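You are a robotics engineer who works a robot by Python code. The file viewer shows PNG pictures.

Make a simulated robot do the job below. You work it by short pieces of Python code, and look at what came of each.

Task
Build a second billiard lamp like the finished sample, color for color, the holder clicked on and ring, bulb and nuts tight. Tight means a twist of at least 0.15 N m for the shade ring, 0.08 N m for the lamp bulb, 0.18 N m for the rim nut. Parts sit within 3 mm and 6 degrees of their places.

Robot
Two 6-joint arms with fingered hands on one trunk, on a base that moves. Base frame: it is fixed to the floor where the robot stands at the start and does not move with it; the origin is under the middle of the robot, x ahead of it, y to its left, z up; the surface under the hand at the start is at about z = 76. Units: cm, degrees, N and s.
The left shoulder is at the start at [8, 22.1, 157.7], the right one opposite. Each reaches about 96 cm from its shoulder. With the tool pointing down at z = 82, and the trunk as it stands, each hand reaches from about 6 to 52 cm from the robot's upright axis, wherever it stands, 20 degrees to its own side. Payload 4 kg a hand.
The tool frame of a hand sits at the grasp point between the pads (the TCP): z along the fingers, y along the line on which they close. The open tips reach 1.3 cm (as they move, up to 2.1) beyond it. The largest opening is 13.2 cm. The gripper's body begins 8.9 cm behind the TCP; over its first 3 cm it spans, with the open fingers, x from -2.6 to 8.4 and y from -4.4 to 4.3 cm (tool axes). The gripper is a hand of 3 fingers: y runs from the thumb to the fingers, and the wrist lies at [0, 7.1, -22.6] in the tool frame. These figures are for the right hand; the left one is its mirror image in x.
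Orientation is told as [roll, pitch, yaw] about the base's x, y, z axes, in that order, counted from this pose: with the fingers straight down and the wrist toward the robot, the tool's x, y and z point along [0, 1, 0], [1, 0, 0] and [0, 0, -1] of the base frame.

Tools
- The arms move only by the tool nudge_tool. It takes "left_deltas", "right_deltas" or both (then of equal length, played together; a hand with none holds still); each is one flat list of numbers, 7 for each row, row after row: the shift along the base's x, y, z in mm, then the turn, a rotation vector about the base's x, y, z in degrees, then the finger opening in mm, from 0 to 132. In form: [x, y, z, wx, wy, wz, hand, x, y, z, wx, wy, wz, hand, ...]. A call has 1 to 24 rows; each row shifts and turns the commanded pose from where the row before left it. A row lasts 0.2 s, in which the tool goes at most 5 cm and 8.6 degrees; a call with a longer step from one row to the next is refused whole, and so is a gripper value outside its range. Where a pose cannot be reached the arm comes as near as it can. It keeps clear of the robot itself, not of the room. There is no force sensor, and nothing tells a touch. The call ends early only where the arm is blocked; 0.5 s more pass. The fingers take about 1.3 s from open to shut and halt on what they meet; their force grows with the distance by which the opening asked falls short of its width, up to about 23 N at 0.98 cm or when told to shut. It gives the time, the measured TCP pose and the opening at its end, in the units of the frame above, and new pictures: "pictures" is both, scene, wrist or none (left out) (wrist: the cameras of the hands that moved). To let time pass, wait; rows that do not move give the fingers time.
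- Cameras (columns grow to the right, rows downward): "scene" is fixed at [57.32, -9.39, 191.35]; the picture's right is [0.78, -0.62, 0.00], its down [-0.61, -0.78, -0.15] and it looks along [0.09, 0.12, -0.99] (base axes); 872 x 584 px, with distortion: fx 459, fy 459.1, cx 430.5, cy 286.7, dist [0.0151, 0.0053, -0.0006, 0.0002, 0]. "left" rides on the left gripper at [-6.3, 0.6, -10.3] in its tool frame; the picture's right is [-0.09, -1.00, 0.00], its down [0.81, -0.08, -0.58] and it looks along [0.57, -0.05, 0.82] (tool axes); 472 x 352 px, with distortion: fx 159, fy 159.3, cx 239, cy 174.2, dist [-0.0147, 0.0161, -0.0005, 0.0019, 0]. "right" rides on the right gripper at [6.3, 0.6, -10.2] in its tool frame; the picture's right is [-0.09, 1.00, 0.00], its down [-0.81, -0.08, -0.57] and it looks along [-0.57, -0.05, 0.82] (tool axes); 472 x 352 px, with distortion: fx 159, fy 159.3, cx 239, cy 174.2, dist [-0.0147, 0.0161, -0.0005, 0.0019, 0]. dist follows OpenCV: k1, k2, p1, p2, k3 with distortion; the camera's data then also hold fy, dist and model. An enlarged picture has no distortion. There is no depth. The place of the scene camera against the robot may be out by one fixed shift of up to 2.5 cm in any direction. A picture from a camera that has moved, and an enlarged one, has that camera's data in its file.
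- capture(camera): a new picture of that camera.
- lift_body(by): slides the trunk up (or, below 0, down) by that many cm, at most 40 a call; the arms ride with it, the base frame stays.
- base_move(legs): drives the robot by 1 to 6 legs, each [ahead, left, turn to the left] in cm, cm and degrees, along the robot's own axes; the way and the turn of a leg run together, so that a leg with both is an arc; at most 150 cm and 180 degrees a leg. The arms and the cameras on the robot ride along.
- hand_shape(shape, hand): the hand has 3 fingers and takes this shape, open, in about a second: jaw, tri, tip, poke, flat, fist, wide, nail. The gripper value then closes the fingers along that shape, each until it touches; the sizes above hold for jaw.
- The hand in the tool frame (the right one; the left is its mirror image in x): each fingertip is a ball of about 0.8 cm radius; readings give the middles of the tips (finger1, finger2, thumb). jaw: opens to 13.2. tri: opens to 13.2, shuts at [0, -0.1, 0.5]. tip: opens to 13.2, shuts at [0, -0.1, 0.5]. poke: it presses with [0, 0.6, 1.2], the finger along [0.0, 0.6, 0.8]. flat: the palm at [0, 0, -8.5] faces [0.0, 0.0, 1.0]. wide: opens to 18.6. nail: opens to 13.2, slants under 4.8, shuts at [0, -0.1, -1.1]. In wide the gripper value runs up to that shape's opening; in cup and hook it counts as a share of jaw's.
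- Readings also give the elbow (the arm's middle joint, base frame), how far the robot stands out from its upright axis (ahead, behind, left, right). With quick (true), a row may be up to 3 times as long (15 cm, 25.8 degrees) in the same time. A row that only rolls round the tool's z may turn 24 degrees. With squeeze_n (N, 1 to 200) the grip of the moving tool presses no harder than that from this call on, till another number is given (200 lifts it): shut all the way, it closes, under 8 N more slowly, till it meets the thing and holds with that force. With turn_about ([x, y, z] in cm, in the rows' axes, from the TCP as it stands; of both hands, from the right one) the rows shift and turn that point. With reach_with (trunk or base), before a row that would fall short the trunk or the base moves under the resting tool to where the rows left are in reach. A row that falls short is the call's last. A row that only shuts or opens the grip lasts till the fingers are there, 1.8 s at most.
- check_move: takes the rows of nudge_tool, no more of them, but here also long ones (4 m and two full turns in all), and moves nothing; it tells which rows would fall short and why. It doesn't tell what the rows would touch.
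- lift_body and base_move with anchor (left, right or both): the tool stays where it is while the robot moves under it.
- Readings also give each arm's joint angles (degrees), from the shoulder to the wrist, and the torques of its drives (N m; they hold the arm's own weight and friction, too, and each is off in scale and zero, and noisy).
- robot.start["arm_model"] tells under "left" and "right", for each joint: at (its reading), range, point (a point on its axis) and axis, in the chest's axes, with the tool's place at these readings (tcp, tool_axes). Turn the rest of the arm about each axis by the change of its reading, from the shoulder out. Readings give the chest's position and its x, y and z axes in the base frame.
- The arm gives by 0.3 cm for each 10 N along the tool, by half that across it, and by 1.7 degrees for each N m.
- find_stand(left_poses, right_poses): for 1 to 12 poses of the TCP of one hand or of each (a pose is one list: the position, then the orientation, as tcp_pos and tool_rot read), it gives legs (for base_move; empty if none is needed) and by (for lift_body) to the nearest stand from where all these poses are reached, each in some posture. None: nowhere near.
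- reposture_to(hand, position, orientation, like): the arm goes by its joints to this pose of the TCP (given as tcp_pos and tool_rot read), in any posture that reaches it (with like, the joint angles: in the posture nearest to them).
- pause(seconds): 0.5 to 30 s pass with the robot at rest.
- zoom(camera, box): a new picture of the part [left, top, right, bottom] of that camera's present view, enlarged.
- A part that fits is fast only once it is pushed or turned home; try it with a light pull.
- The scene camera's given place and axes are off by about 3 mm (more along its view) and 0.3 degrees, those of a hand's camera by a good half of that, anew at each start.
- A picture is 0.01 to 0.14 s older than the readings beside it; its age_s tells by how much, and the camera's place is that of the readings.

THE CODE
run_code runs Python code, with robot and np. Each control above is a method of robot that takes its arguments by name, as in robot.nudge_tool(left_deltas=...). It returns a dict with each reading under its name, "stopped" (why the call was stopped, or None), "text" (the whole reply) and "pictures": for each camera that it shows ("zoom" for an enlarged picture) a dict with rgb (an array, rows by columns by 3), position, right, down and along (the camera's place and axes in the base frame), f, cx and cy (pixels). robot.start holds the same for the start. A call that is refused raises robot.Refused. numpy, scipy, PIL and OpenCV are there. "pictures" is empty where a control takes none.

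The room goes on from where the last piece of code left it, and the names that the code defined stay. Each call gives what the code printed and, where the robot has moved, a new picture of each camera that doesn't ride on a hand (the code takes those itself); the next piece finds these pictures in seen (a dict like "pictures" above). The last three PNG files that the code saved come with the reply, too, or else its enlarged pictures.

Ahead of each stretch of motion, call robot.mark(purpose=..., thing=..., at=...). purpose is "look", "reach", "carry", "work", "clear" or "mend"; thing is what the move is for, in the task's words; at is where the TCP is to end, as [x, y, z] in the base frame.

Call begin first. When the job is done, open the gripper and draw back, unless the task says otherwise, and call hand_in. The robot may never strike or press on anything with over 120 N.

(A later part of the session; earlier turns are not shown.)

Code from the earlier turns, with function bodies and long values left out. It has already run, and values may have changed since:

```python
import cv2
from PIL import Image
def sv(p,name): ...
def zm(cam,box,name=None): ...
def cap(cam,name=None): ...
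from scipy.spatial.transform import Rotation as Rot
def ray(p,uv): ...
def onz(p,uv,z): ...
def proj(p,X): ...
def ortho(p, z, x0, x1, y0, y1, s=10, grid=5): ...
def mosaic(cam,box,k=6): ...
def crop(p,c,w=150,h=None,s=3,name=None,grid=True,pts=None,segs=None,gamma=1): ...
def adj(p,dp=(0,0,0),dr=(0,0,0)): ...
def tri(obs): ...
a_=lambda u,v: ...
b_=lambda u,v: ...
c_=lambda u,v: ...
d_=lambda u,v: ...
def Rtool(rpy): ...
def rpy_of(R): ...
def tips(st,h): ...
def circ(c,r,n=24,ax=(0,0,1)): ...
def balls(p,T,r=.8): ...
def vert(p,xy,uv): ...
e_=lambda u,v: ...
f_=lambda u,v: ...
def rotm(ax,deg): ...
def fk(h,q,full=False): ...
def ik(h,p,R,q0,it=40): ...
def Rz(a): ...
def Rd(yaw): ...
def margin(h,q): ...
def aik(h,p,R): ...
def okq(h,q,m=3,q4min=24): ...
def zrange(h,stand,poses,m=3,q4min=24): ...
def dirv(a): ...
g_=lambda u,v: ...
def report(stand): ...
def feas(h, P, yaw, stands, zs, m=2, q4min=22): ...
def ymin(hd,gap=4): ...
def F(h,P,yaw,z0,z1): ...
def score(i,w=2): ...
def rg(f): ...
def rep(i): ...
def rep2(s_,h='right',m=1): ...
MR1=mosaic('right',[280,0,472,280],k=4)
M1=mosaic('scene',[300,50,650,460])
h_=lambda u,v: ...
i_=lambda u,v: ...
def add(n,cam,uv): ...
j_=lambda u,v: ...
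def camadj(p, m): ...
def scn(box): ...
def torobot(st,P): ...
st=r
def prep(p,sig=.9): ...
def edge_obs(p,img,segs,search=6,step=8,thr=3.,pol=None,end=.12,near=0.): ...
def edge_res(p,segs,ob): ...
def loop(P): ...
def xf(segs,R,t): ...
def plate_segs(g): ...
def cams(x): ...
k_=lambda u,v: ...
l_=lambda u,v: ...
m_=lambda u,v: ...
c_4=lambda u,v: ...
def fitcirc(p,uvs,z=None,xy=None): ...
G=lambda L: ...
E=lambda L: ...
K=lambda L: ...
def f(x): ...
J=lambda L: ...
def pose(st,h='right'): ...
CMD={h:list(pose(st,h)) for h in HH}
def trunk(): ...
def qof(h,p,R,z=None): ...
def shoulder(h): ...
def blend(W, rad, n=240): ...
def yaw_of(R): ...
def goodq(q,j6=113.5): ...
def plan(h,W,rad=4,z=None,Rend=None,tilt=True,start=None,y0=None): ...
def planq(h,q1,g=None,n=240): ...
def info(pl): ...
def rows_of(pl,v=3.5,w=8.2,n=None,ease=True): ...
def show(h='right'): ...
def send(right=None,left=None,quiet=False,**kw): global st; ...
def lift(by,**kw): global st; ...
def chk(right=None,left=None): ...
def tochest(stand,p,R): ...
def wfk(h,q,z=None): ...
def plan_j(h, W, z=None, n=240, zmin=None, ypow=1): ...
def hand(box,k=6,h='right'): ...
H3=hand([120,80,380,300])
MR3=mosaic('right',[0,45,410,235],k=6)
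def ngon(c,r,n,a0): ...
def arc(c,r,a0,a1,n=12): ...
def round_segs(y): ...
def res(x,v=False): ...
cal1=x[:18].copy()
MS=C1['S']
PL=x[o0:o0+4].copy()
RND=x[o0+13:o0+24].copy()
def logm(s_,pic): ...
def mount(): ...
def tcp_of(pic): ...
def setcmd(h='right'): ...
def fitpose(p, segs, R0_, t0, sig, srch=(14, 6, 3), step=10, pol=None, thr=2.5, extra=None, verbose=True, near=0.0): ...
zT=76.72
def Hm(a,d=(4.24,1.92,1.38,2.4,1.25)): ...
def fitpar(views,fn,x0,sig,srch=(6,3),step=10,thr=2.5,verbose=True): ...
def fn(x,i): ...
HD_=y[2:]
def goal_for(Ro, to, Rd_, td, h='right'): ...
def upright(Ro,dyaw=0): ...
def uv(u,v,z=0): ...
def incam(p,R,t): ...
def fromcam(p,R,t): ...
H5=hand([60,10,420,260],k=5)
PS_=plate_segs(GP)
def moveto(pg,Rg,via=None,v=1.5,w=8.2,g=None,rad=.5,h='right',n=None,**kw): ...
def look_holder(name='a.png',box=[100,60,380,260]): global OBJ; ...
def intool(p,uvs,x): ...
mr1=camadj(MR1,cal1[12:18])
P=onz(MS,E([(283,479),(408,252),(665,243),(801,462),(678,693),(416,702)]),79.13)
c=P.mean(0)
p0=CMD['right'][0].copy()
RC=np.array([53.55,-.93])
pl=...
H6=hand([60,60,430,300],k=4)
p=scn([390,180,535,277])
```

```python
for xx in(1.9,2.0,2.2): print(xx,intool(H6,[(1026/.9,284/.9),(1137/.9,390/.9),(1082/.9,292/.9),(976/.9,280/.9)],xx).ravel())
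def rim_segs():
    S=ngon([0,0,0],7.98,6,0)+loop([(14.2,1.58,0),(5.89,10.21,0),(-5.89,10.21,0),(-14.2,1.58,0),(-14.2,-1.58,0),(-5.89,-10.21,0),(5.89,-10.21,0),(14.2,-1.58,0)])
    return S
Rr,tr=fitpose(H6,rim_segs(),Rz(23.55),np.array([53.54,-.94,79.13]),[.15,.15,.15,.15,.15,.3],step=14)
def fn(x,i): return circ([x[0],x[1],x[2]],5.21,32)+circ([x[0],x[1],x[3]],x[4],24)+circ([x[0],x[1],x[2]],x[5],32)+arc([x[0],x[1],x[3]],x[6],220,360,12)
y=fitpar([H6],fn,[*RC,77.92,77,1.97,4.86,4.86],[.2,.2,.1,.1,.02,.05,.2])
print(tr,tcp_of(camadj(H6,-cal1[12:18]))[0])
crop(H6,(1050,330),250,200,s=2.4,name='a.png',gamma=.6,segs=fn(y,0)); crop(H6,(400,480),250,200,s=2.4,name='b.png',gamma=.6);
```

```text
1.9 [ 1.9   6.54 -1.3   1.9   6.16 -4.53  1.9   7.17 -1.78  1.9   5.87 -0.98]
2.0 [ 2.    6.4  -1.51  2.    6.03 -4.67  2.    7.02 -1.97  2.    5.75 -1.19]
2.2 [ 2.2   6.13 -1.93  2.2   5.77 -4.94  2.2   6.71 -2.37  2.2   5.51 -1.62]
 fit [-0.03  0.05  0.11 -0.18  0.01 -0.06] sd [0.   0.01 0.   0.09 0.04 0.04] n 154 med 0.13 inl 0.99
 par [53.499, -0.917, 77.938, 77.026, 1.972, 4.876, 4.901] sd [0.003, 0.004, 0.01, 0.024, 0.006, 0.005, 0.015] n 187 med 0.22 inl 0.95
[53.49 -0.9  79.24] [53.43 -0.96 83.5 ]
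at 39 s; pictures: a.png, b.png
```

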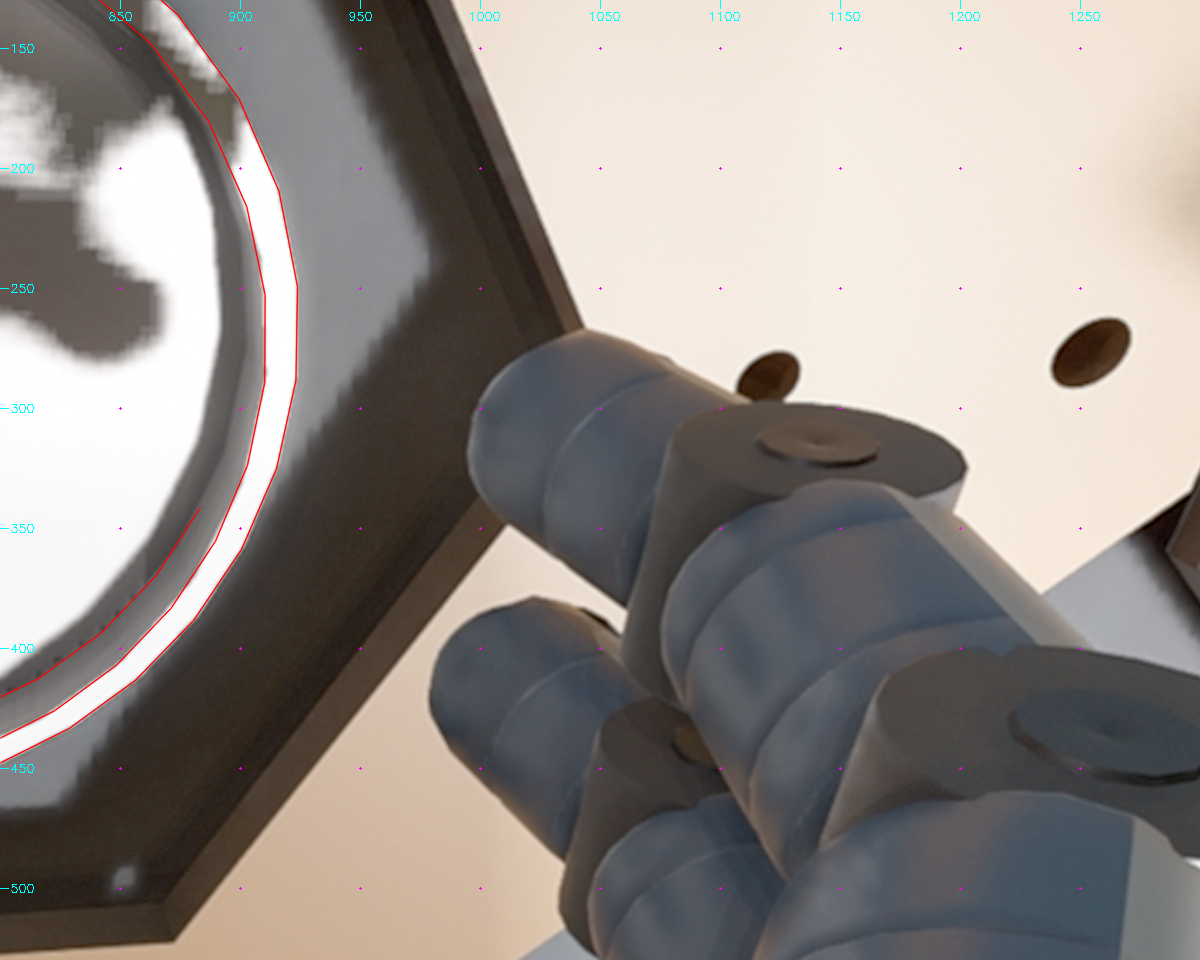

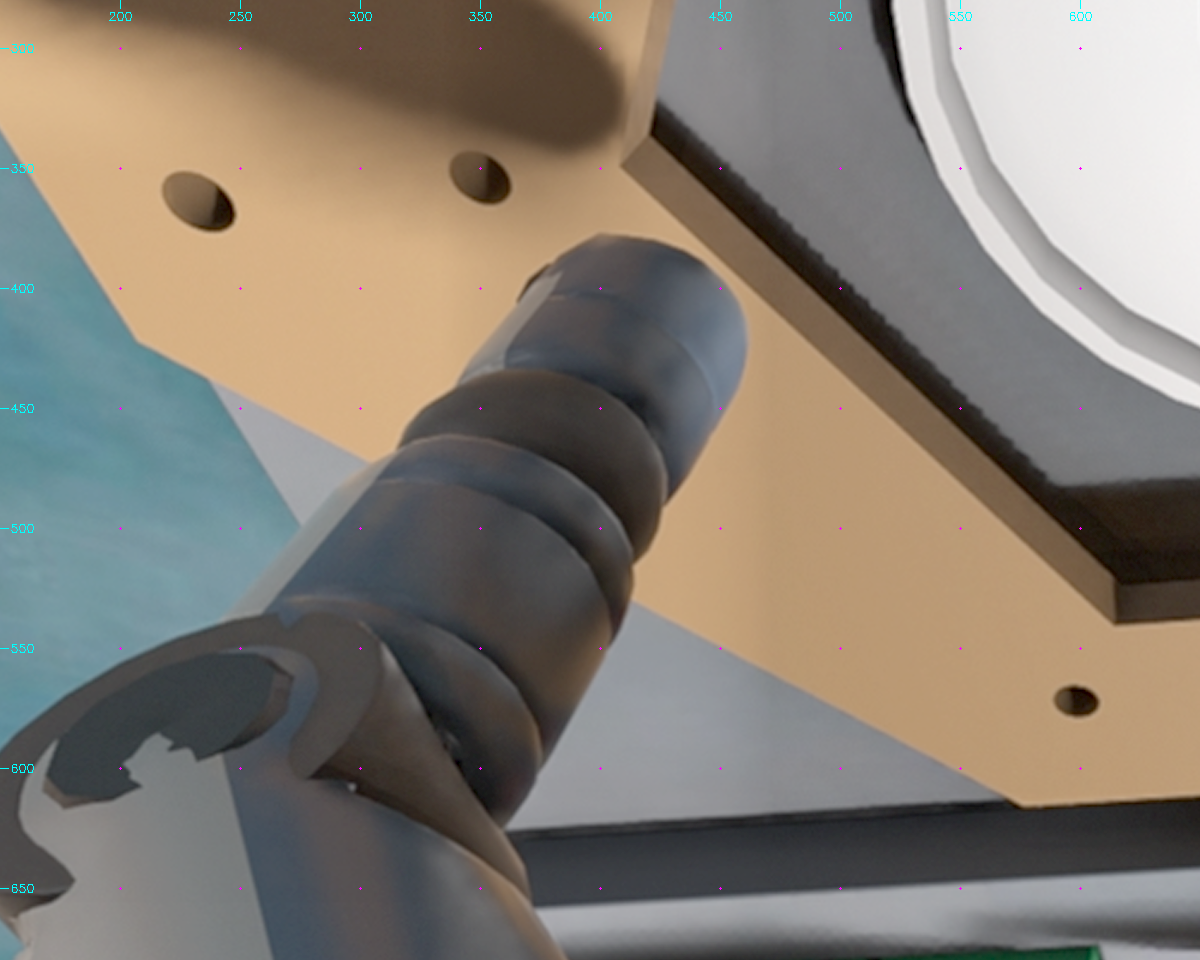

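```python
def sync(H):
    p_,R_=tcp_of(camadj(H,-cal1[12:18])); CMD['right']=[p_,R_]; return p_,R_
for H_,s_ in((H6,st),): logm(s_,camadj(H_,-cal1[12:18]))
print(sync(H6)[0],rpy_of(CMD['right'][1]))
RC=y[:2].copy()
t=np.r_[RC,78.17]-.11*dirv(23.5)
moveto(t,Rd(23.5),via=t+[0,0,3.5],v=1.2)
send([[0,0,0,0,0,0,103],[0,0,0,0,0,0,88]],squeeze_n=12)
print(st['right_fingertips'])
H7=hand([60,60,430,260],k=4)
def Rm_(): return circ([0,0,1.2],5.21,40)+circ([0,0,1.2],4.875,40)+circ([0,0,.3],1.97,24)
R_,t_=fitpose(H7,Rm_(),np.eye(3),np.r_[RC,zT],[.3,.3,.2,2,2,.01],srch=(10,5,3)); OBJ=incam(H7,R_,t_)
Rr,tr=fitpose(H7,rim_segs(),Rz(23.55),np.array([53.54,-.94,79.13]),[.15,.15,.15,.15,.15,.3],step=14)
crop(H7,(740,400),740,400,s=.9,name='a.png',gamma=.8,segs=xf(Rm_(),R_,t_)+xf(rim_segs(),Rr,tr),grid=False);
```

```text
[53.42 -0.98 83.47] [-0.17 -0.25 23.81]
t 41.2 right [53.59 -0.93 78.28] [0.3, -0.1, 23.4] w 10.77 | dev [0.19 0.03 0.11] [ 0.32  0.03 -0.1 ] | trunk 151.24 q [ 33.1  28.9  33.3 -46.1 -49.1 -94.7] tq [-1.29 15.49  5.43  0.28  0.02  0.1 ]
t 42.3 right [53.63 -0.79 78.2 ] [0.0, -0.2, 23.4] w 9.69 | dev [0.23 0.17 0.03] [ 0.08 -0.18 -0.1 ] | trunk 151.23 q [ 33.1  28.4  34.2 -45.9 -49.2 -94.9] tq [-0.58 15.48  5.02 -0.02  0.06  0.07]
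[[1.2, 5.67, 0.51], [-1.24, 5.79, 0.47], [-0.04, -5.52, 0.37]]
 fit [0.1  0.07 0.23 2.41 1.83 0.  ] sd [0.01 0.01 0.01 0.18 0.19 0.01] n 141 med 0.86 inl 0.72
 fit [-0.1  -0.01 -0.1  -0.12 -0.02 -0.09] sd [0.   0.01 0.01 0.07 0.04 0.08] n 120 med 0.21 inl 0.98
at 42 s; pictures: scene, a.png
```

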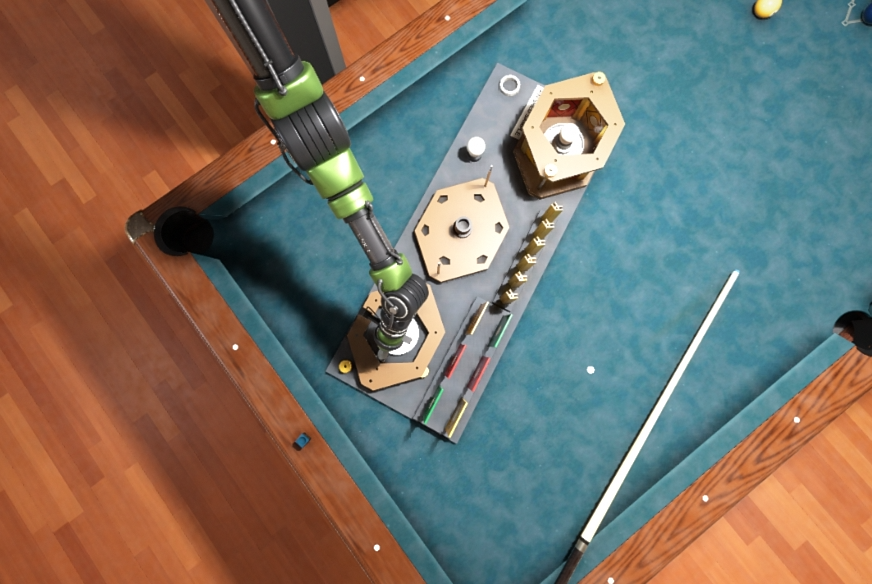

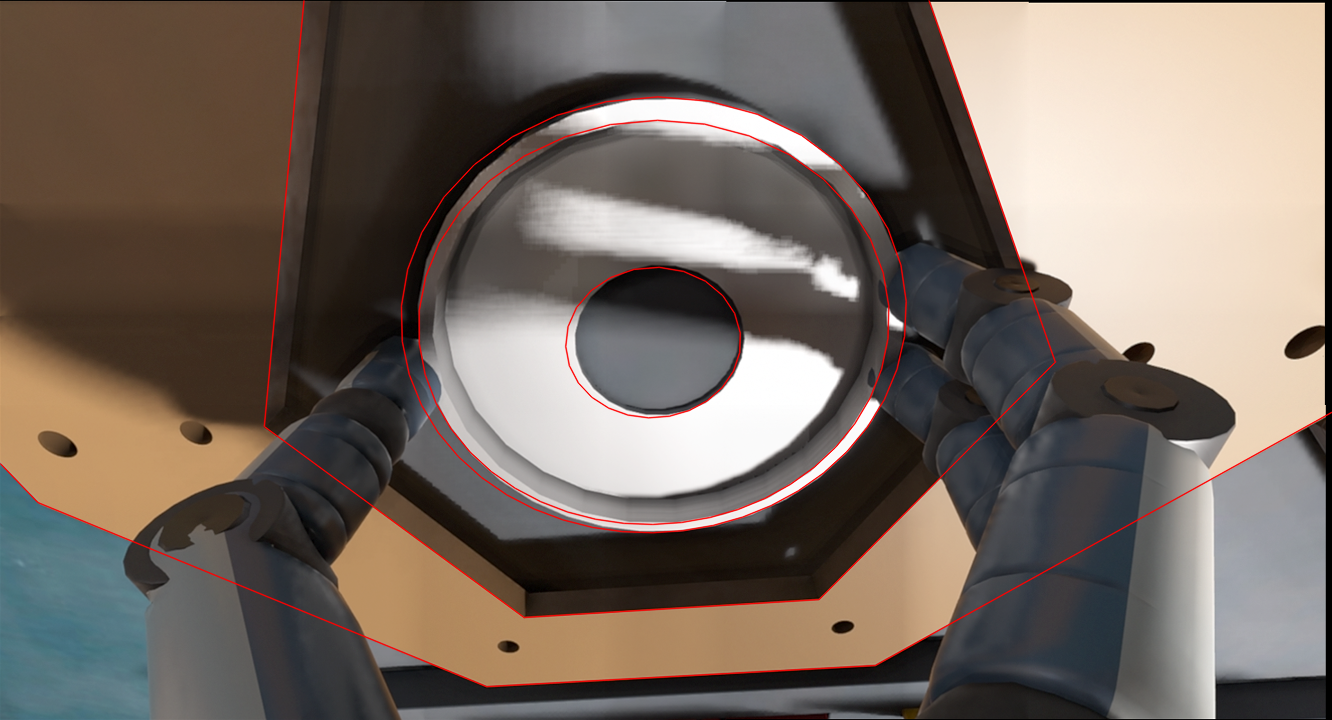

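```python
R_,t_=fitpose(H7,circ([0,0,.3],1.97,24)+arc([0,0,1.2],5.21,70,160,12)+arc([0,0,1.2],4.875,70,160,12)+arc([0,0,1.2],5.21,250,340,12)+arc([0,0,1.2],4.875,250,340,12),np.eye(3),np.r_[RC,zT-.1]+.25*dirv(23.5),[.3,.3,.2,2,2,.01],srch=(10,5,3)); OBJ=incam(H7,R_,t_)
print(t_-tr)
crop(H7,(730,350),330,270,s=1.9,name='a.png',gamma=.7,segs=xf(Rm_(),R_,t_)+balls(H7,tips(st,'right')),grid=False);
```

```text
fit [ 0.07 -0.13 -0.07 -0.08  0.18  0.  ] sd [0.   0.01 0.02 0.21 0.17 0.01] n 133 med 0.35 inl 0.98
[ 0.35  0.04 -2.48]
at 42 s; pictures: a.png
```

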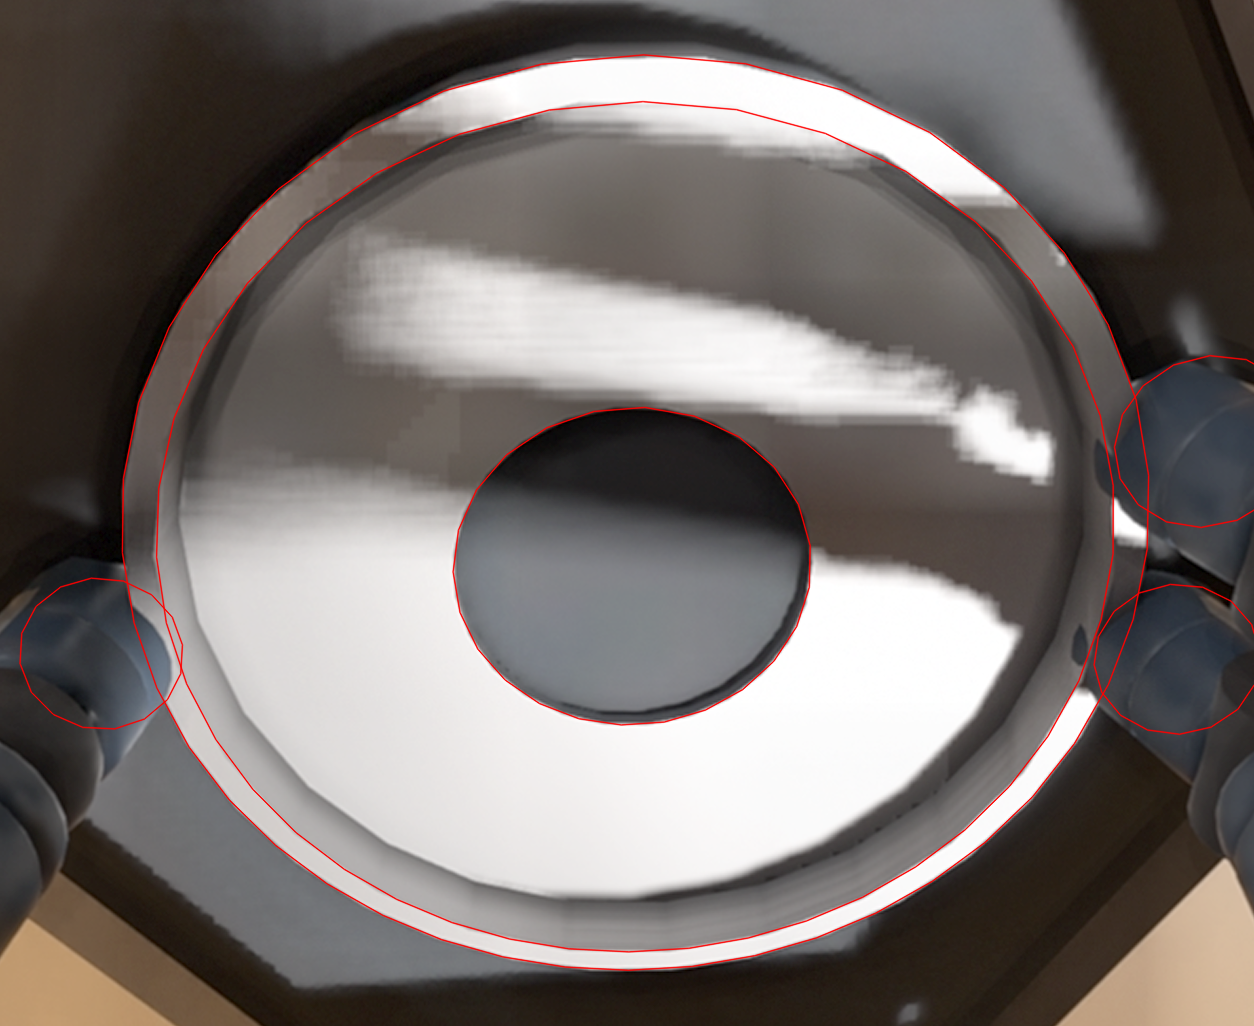

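```python
robot.mark(purpose='carry',thing='reflector',at=[PL[0],PL[1],81.6])
send([[0,0,5,0,0,0,88],[0,0,9,0,0,0,88],[0,0,14,0,0,0,88],[0,0,12,0,0,0,88]])
print(st['right_fingertips'])
RMS=circ([0,0,.3],1.97,24)+arc([0,0,1.2],5.21,50,180,16)+arc([0,0,1.2],4.875,50,180,16)+arc([0,0,1.2],5.21,230,355,16)+arc([0,0,1.2],4.875,230,355,16)
H=hand([150,70,335,220],k=4)
R_,t_=fitpose(H,RMS,*fromcam(H,*OBJ),[.3,.3,.3,3,3,.01],srch=(14,6,3)); OBJ=incam(H,R_,t_)
crop(H,(370,300),370,300,s=1.3,name='a.png',gamma=.7,segs=xf(Rm_(),R_,t_),grid=False)
p=scn([390,180,535,277])
Rp,tp=fitpose(p,PS_,Rz(PL[3]),PL[:3],[.3,.3,.01,.01,.01,.5],step=14)
HS=circ([0,0,HD_[0]],HD_[1],32)+circ([0,0,HD_[0]],HD_[2],32)+arc([0,0,0],HD_[3],160,280,10)+arc([0,0,HD_[4]],HD_[3],160,300,10)+arc([0,0,HD_[4]],HD_[1],170,270,10)
RH,tH=fitpose(p,HS,np.eye(3),tp+[0,0,.03],[.03,.03,.03,3,3,.01],srch=(6,3)); print(tH-tp,np.degrees(RH[:2,2]))
```

```text
t 43.6 right [53.56 -0.88 82.14] [0.1, 0.3, 23.4] w 9.62 | dev [ 0.16  0.08 -0.03] [-0.03  0.32 -0.1 ] | trunk 151.33 q [  33.    22.5   51.4  -40.6  -57.4 -104.1] tq [-0.98 16.28  7.81 -0.03 -0.06  0.08]
[[1.2, 5.67, 0.51], [-1.24, 5.79, 0.47], [-0.01, -5.69, 0.32]]
 fit [-0.03 -0.03 -0.01 -0.32 -0.05 -0.  ] sd [0.   0.01 0.01 0.16 0.13 0.01] n 168 med 0.36 inl 0.96
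 fit [ 0.01  0.   -0.   -0.    0.   -0.03] sd [0.01 0.01 0.01 0.01 0.01 0.06] n 129 med 0.26 inl 1.00
 fit [0.01 0.01 0.   0.78 1.58 0.  ] sd [0.02 0.02 0.03 0.28 0.31 0.01] n 78 med 0.13 inl 0.96
[0.01 0.01 0.03] [ 1.58 -0.78]
at 44 s; pictures: scene, a.png
```

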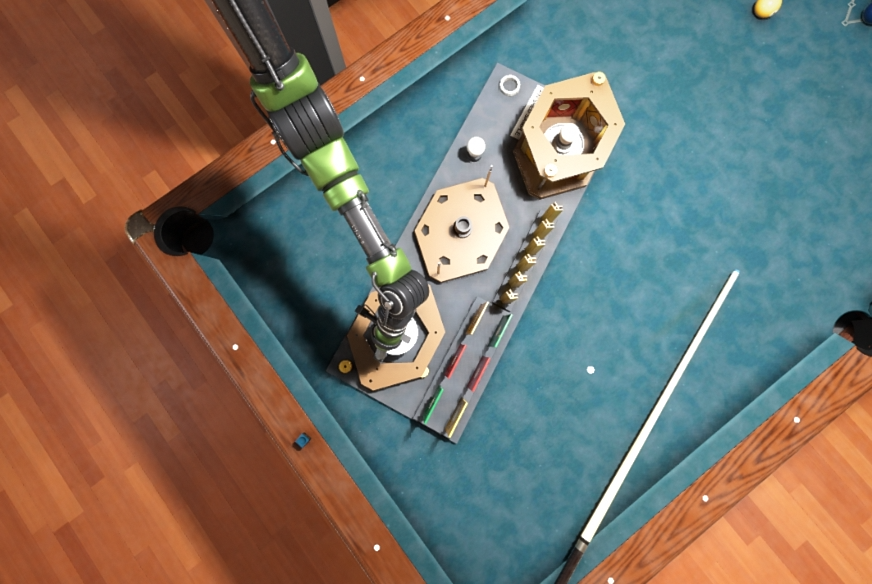

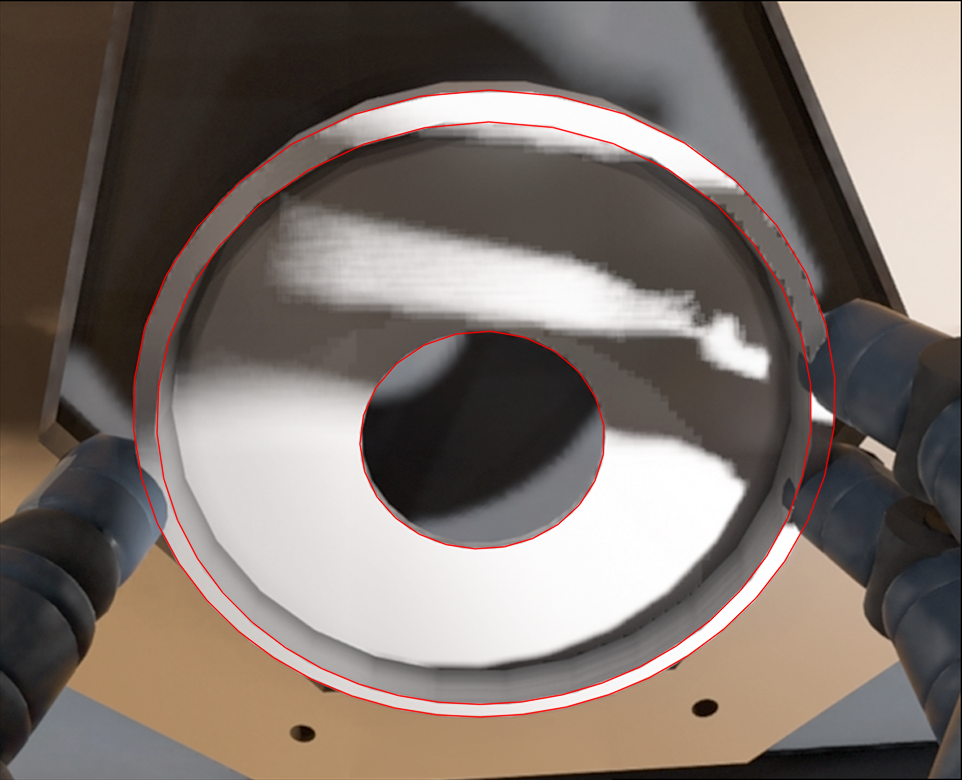

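```python
LEAN=RH.copy(); AX=RH[:,2].copy()
def axis_at(tp,h): return tp+AX*h
def alignz(Ro,zd,dyaw=0):
    z=Ro[:,2]; ax=np.cross(z,zd); s=np.linalg.norm(ax)
    return rotm(zd,dyaw)@Rot.from_rotvec(ax/max(s,1e-12)*np.arcsin(s)).as_matrix()@Ro
sync(H)
pg,Rg=goal_for(R_,t_,alignz(R_,AX),axis_at(PL[:3],5.0)); print(pg,rpy_of(Rg))
p0=CMD['right'][0]
pl=plan('right',[[p0[0]+3,p0[1]+1.3,95,23.5,88],[pg[0],pg[1],95,23.5,88],[*pg,23.5,88]],rad=[0,6,4.5,0],Rend=Rg,tilt=False); info(pl)
d=np.hypot(pl['P'][:,0]-70.72,pl['P'][:,1]-4.41); print(pl['P'][d<8.5,2].min())
send(rows_of(pl,v=3))
H=hand([90,40,400,250],k=5)
Rp,tp=fitpose(H,PS_,Rz(PL[3]),PL[:3],[.15,.15,.15,.15,.15,.3],step=14)
R_,t_=fitpose(H,RMS,*fromcam(H,*OBJ),[.3,.3,.3,3,3,.01],srch=(14,6,3)); OBJ=incam(H,R_,t_)
print(t_-axis_at(tp,t_[2]-tp[2]),t_[2]-tp[2],np.degrees(R_[:2,2]))
crop(H,proj(H,t_),450,380,s=1.2,name='a.png',gamma=.7,segs=xf(Rm_(),R_,t_)+xf(PS_,Rp,tp)+xf(HS[:64],LEAN,tp),grid=False);
```

```text
[82.18  9.4  85.54] [ 1.71  0.65 23.36]
right out of reach 0 tilt 0 qmin [  -5.    9.   52.  -41. -101. -116.] qmax [ 33.  22.  92. -36. -58. -83.] jump 0.7
94.98114840009607
t 47.6 right [82.35  9.37 85.58] [1.8, 0.8, 23.3] w 9.61 | dev [ 0.17 -0.03  0.04] [ 0.02  0.17 -0.06] | trunk 151.27 q [ -4.4  12.1  72.2 -40.2 -90.7 -83. ] tq [-1.38 12.55  7.76 -0.18 -0.19  0.06]
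 fit [-0.01  0.06  0.06  0.    0.12 -0.13] sd [0.01 0.01 0.01 0.07 0.06 0.03] n 146 med 0.50 inl 0.84
 fit [ 0.01 -0.04 -0.01  0.01  0.04 -0.  ] sd [0.   0.   0.01 0.13 0.11 0.01] n 208 med 0.45 inl 0.85
[ 0.15 -0.03  0.  ] 5.054608195635026 [ 1.72 -0.85]
at 48 s; pictures: scene, a.png
```

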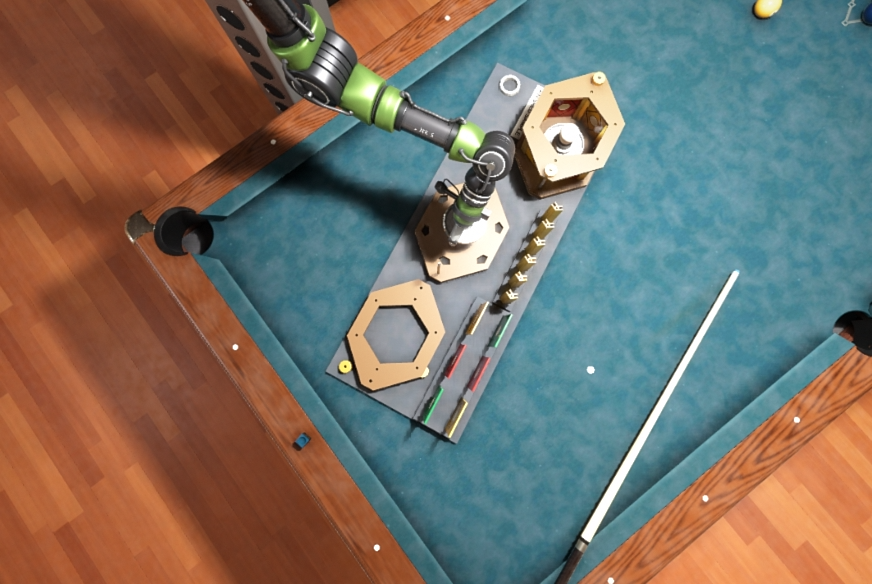

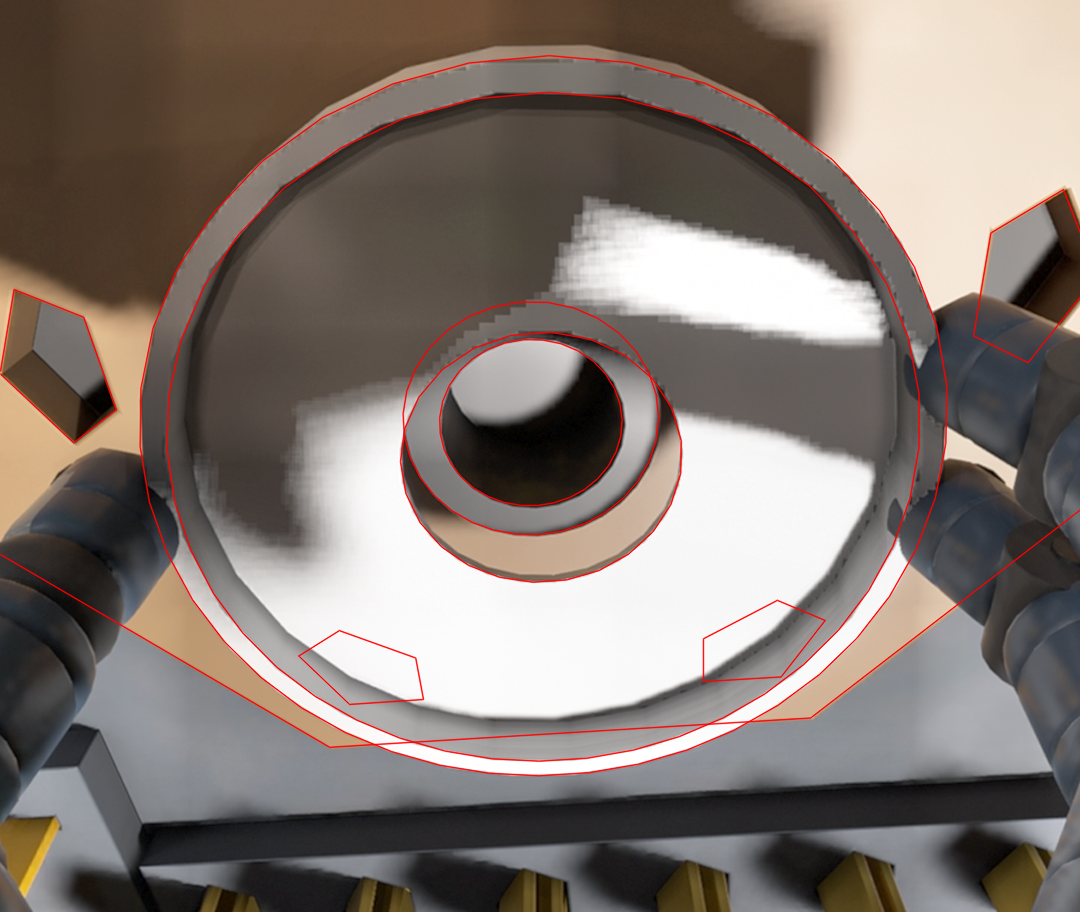

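```python
def look_refl():
    global OBJ
    H=hand([90,60,400,230],k=5)
    Rp,tp=fitpose(H,PS_,Rz(PL[3]),PL[:3],[.15,.15,.15,.15,.15,.3],step=14)
    R_,t_=fitpose(H,RMS[24:],*fromcam(H,*OBJ),[.3,.3,.3,3,3,.01],srch=(14,6,3)); OBJ=incam(H,R_,t_)
    print(t_-axis_at(tp,t_[2]-tp[2]),t_[2]-tp[2],np.degrees(R_[:2,2]))
    crop(H,proj(H,t_),450,380,s=1.2,name='a.png',gamma=.7,segs=xf(Rm_(),R_,t_)+xf(PS_,Rp,tp)+xf(HS[:64],LEAN,tp),grid=False)
    return H,tp,R_,t_
pg,Rg=goal_for(R_,t_,alignz(R_,AX),axis_at(tp,3.75))
moveto(pg,Rg,via=pg+AX*.95,v=.45,rad=.15)
H,tp,R_,t_=look_refl()
if t_[2]-tp[2]<3.95:
    pg,Rg=goal_for(R_,t_,alignz(R_,AX),axis_at(tp,1.33)); moveto(pg,Rg,v=.8)
    H,tp,R_,t_=look_refl()
```

```text
t 48.6 right [82.05  9.34 84.29] [1.9, 0.8, 23.3] w 9.61 | dev [ 0.06 -0.12  0.06] [ 0.19  0.35 -0.06] | trunk 151.27 q [ -4.2  12.3  69.8 -40.3 -88.8 -81.7] tq [-1.11 12.94  7.36 -0.23 -0.12  0.1 ]
 fit [-0.02  0.04  0.   -0.24  0.03  0.04] sd [0.01 0.01 0.01 0.07 0.06 0.04] n 141 med 0.37 inl 0.87
 fit [ 0.   -0.   -0.   -0.01 -0.06 -0.  ] sd [0.   0.   0.01 0.14 0.11 0.01] n 160 med 0.48 inl 0.84
[-0.05  0.03  0.  ] 3.755065015367748 [ 1.62 -0.84]
t 50.0 right [82.15  9.42 81.68] [1.7, 0.7, 23.3] w 9.61 | dev [ 0.17 -0.04 -0.12] [ 0.1   0.22 -0.06] | trunk 151.27 q [ -4.2  13.3  64.  -40.3 -84.9 -78.4] tq [-1.71 13.17  6.83 -0.22 -0.17  0.09]
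 fit [ 0.11 -0.02  0.12 -0.01 -0.03  0.01] sd [0.01 0.01 0.   0.05 0.04 0.03] n 149 med 0.32 inl 0.95
 fit [-0.    0.01  0.01  0.1   0.12 -0.  ] sd [0.   0.   0.01 0.12 0.11 0.01] n 160 med 0.39 inl 0.88
[-0.01  0.06  0.  ] 1.1552044433884276 [ 1.46 -0.73]
at 50 s; pictures: scene, a.png
```

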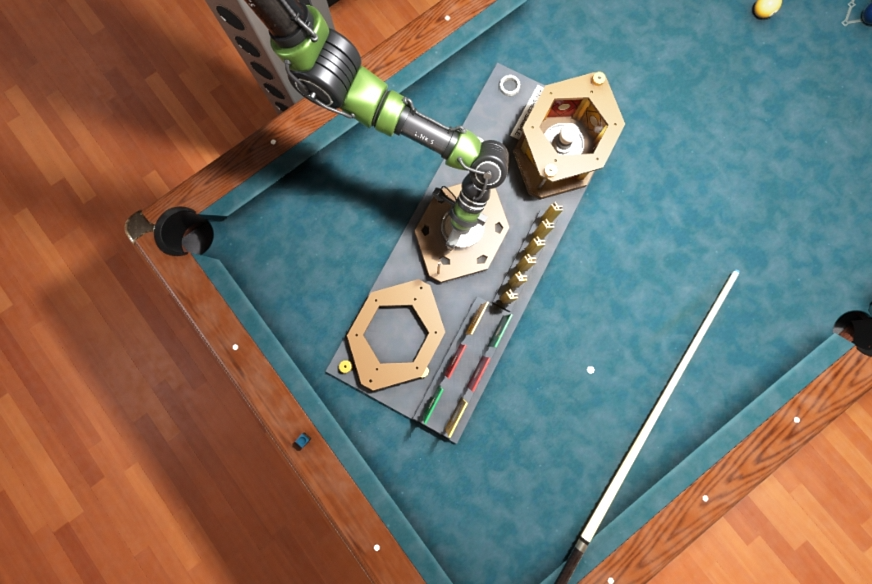

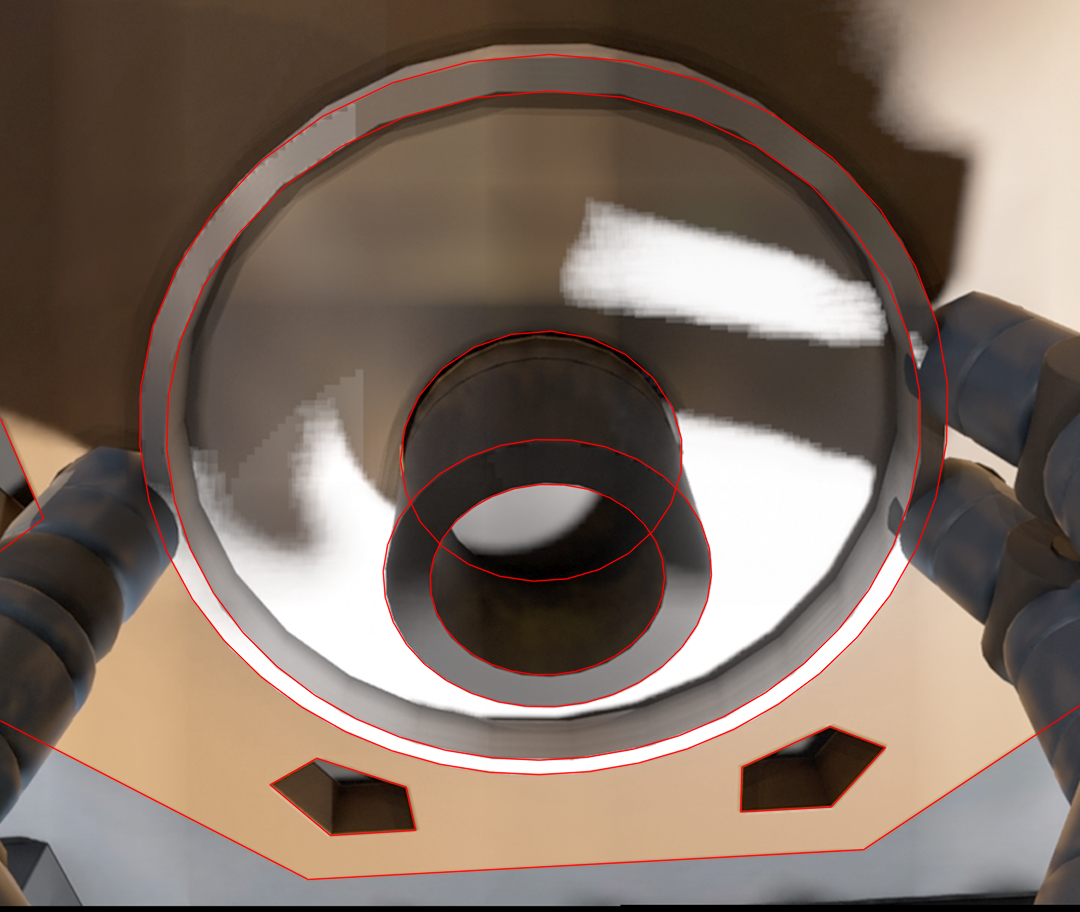

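```python
robot.mark(purpose='reach',thing='shade ring',at=[116.78,32.11,78.1])
sync(H); p0=CMD['right'][0].copy(); RG=RND[5:7].copy()
pl=plan('right',[[p0[0],p0[1],86,26,110],[*uv(5,3,95),55,100],[*uv(30,8,95),110,75],[*RG,90,124.6,68],[*RG,82.5,124.6,68]],rad=5,tilt=False); info(pl)
d=np.hypot(pl['P'][:,0]-93.8,pl['P'][:,1]-14.5); print(pl['P'][d<8.5,2].min())
rr=rows_of(pl,v=4.2); rr[0,6]=max(rr[0,6],108); rr[1,6]=110; print(len(rr)); chk(rr)
print(robot.capture(camera='right').keys())
```

```text
right out of reach 0 tilt 0 qmin [ -49.   -1.   59.  -40.  -90. -133.] qmax [ -5.  17. 104. -28. -49. -78.] jump 0.8
93.5150303035644
17
every row is in reach
dict_keys(['stopped', 'text', 'taken', 'pictures'])
at 50 s; pictures: scene
```

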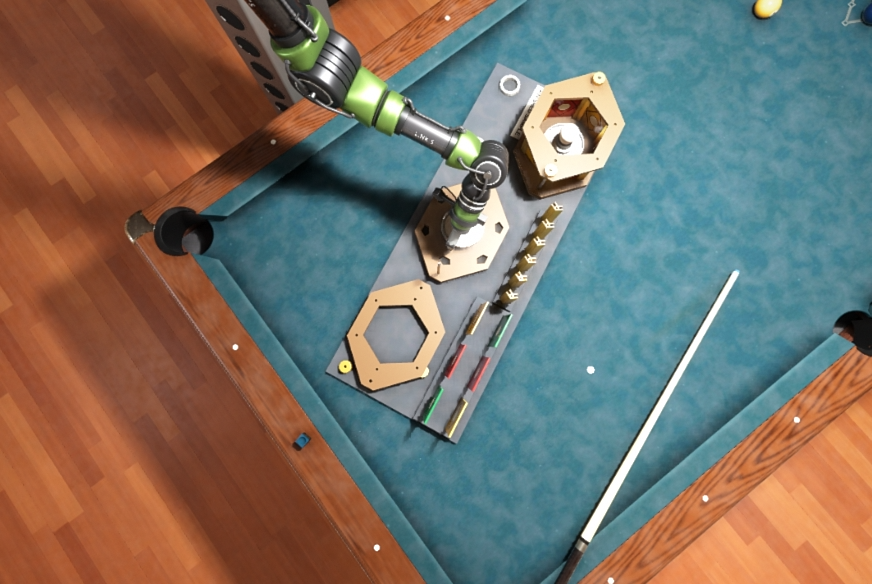

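```python
pl=plan('right',[[p0[0],p0[1],87,26,110],[*uv(4,3,96),55,100],[*uv(30,8,96),110,75],[*RG,90,124.6,68],[*RG,82.5,124.6,68]],rad=5,tilt=False)
rr=rows_of(pl,v=4.2); rr[:2,6]=110
send(np.r_[[[0,0,0,0,0,0,110]],rr])
H=hand([100,60,380,260],k=5)
def ring_segs(a=None,h=1.22):
    S=ngon([0,0,h],2.72,12,0)+ngon([0,0,h],2.0,16,0)
    return S
R_,t_=fitpose(H,ngon([0,0,1.22],2.72,12,0),Rz(19.6),np.r_[RG,zT],[.2,.2,.2,.1,.1,2],srch=(14,6,3))
crop(H,proj(H,t_),300,250,s=1.8,name='a.png',segs=xf(ngon([0,0,1.22],2.72,12,0)+ngon([0,0,0],2.72,12,0)+circ([0,0,1.22],1.97),R_,t_),grid=False)
print(t_,sync(H)[0],rpy_of(CMD['right'][1]))
p=scn([390,180,535,277]); crop(p,(436,292),200,200,s=2.4,name='c.png',gamma=1.3,segs=xf(Rm_(),LEAN,axis_at(PL[:3],1.25)),grid=False);
```

```text
t 55.2 right [116.81  31.96  82.57] [-0.1, -0.1, 124.5] w 6.78 | dev [ 0.03 -0.15  0.07] [ 0.14 -0.03 -0.1 ] | trunk 151.28 q [ -48.8   17.2   60.1  -32.2  -49.  -125.7] tq [-0.73 14.07  7.76  0.13  0.32  0.05]
 fit [-0.06 -0.37 -0.02  0.   -0.    0.12] sd [0.05 0.06 0.2  0.1  0.1  2.01] n 2 med 0.07 inl 1.00
[116.85  31.74  76.7 ] [116.64  31.91  82.68] [ -0.13  -0.16 124.61]
at 55 s; pictures: scene, a.png, c.png
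```

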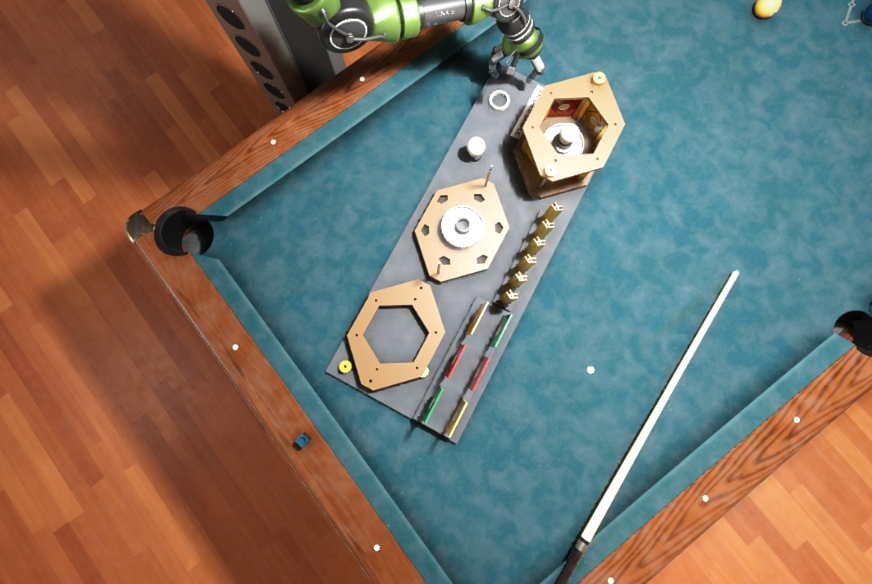

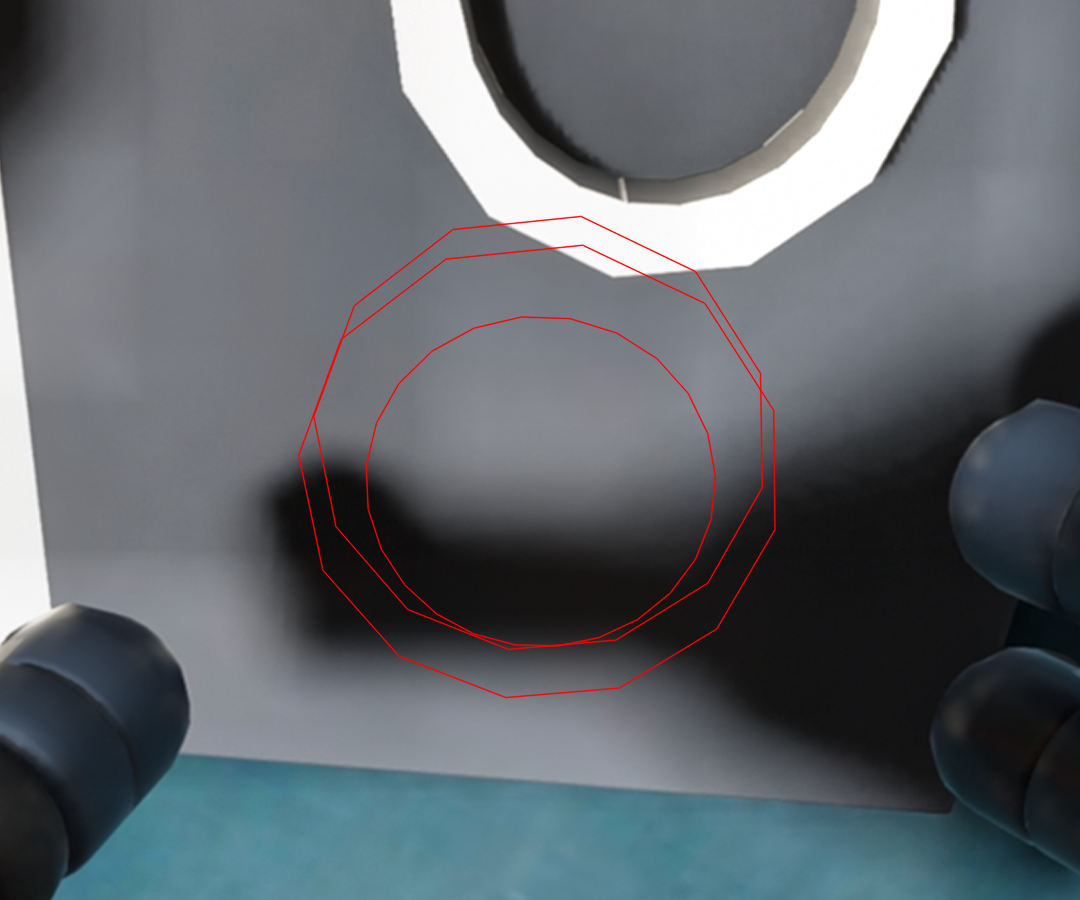

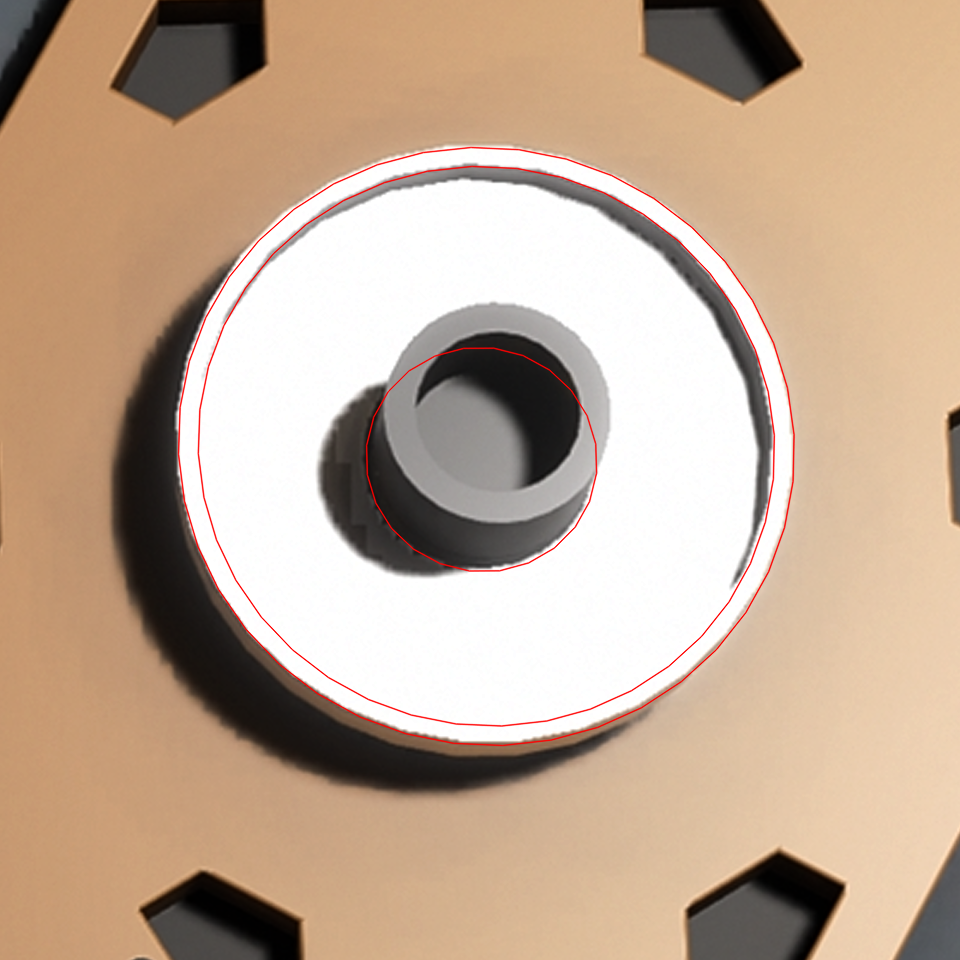

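```python
H=hand([150,0,380,200],k=5)
p=scn([440,55,585,152])
c0=onz(scn_:=adj(cap('scene'),cal1[:3],cal1[3:6]),(499.5,100),77.9); print(c0)
best=None
RS=ngon([0,0,1.22],2.72,12,0)
for a in range(0,30,5):
    ob=edge_obs(p,prep(p),xf(RS,Rz(a),np.r_[c0[:2],zT]),8,step=6); 
R_,t_=fitpose(p,RS+circ([0,0,1.22],1.97,12),Rz(19.6),np.r_[c0[:2],zT],[.5,.5,.01,.01,.01,15],srch=(8,4,3),step=6)
R_,t_=fitpose(H,RS,R_,t_,[.3,.3,.1,.1,.1,10],srch=(20,8,3)); print(t_,np.degrees(np.arctan2(R_[1,0],R_[0,0])))
crop(H,proj(H,t_),300,250,s=1.8,name='a.png',segs=xf(RS+ngon([0,0,0],2.72,12,0)+circ([0,0,1.22],1.97),R_,t_),grid=False)
M2=mosaic('scene',[300,50,650,460],k=3); a=cv2.resize(M1['rgb'],M2['rgb'].shape[1::-1],interpolation=cv2.INTER_AREA)
g1=cv2.cvtColor(a,cv2.COLOR_RGB2GRAY); g2=cv2.cvtColor(M2['rgb'],cv2.COLOR_RGB2GRAY)
Image.fromarray(np.dstack([g1,g2,g2])).save('b.png')
```

```text
[111.84  30.46  77.9 ]
 fit [ 0.09  0.05  0.    0.   -0.   -0.53] sd [0.01 0.01 0.01 0.01 0.01 1.35] n 64 med 0.13 inl 1.00
 fit [-0.11 -0.13 -0.06  0.    0.01 -0.11] sd [0.   0.   0.01 0.1  0.1  0.33] n 77 med 0.09 inl 1.00
[111.85  30.38  76.66] 18.958247314266853
at 55 s; pictures: a.png, b.png
```

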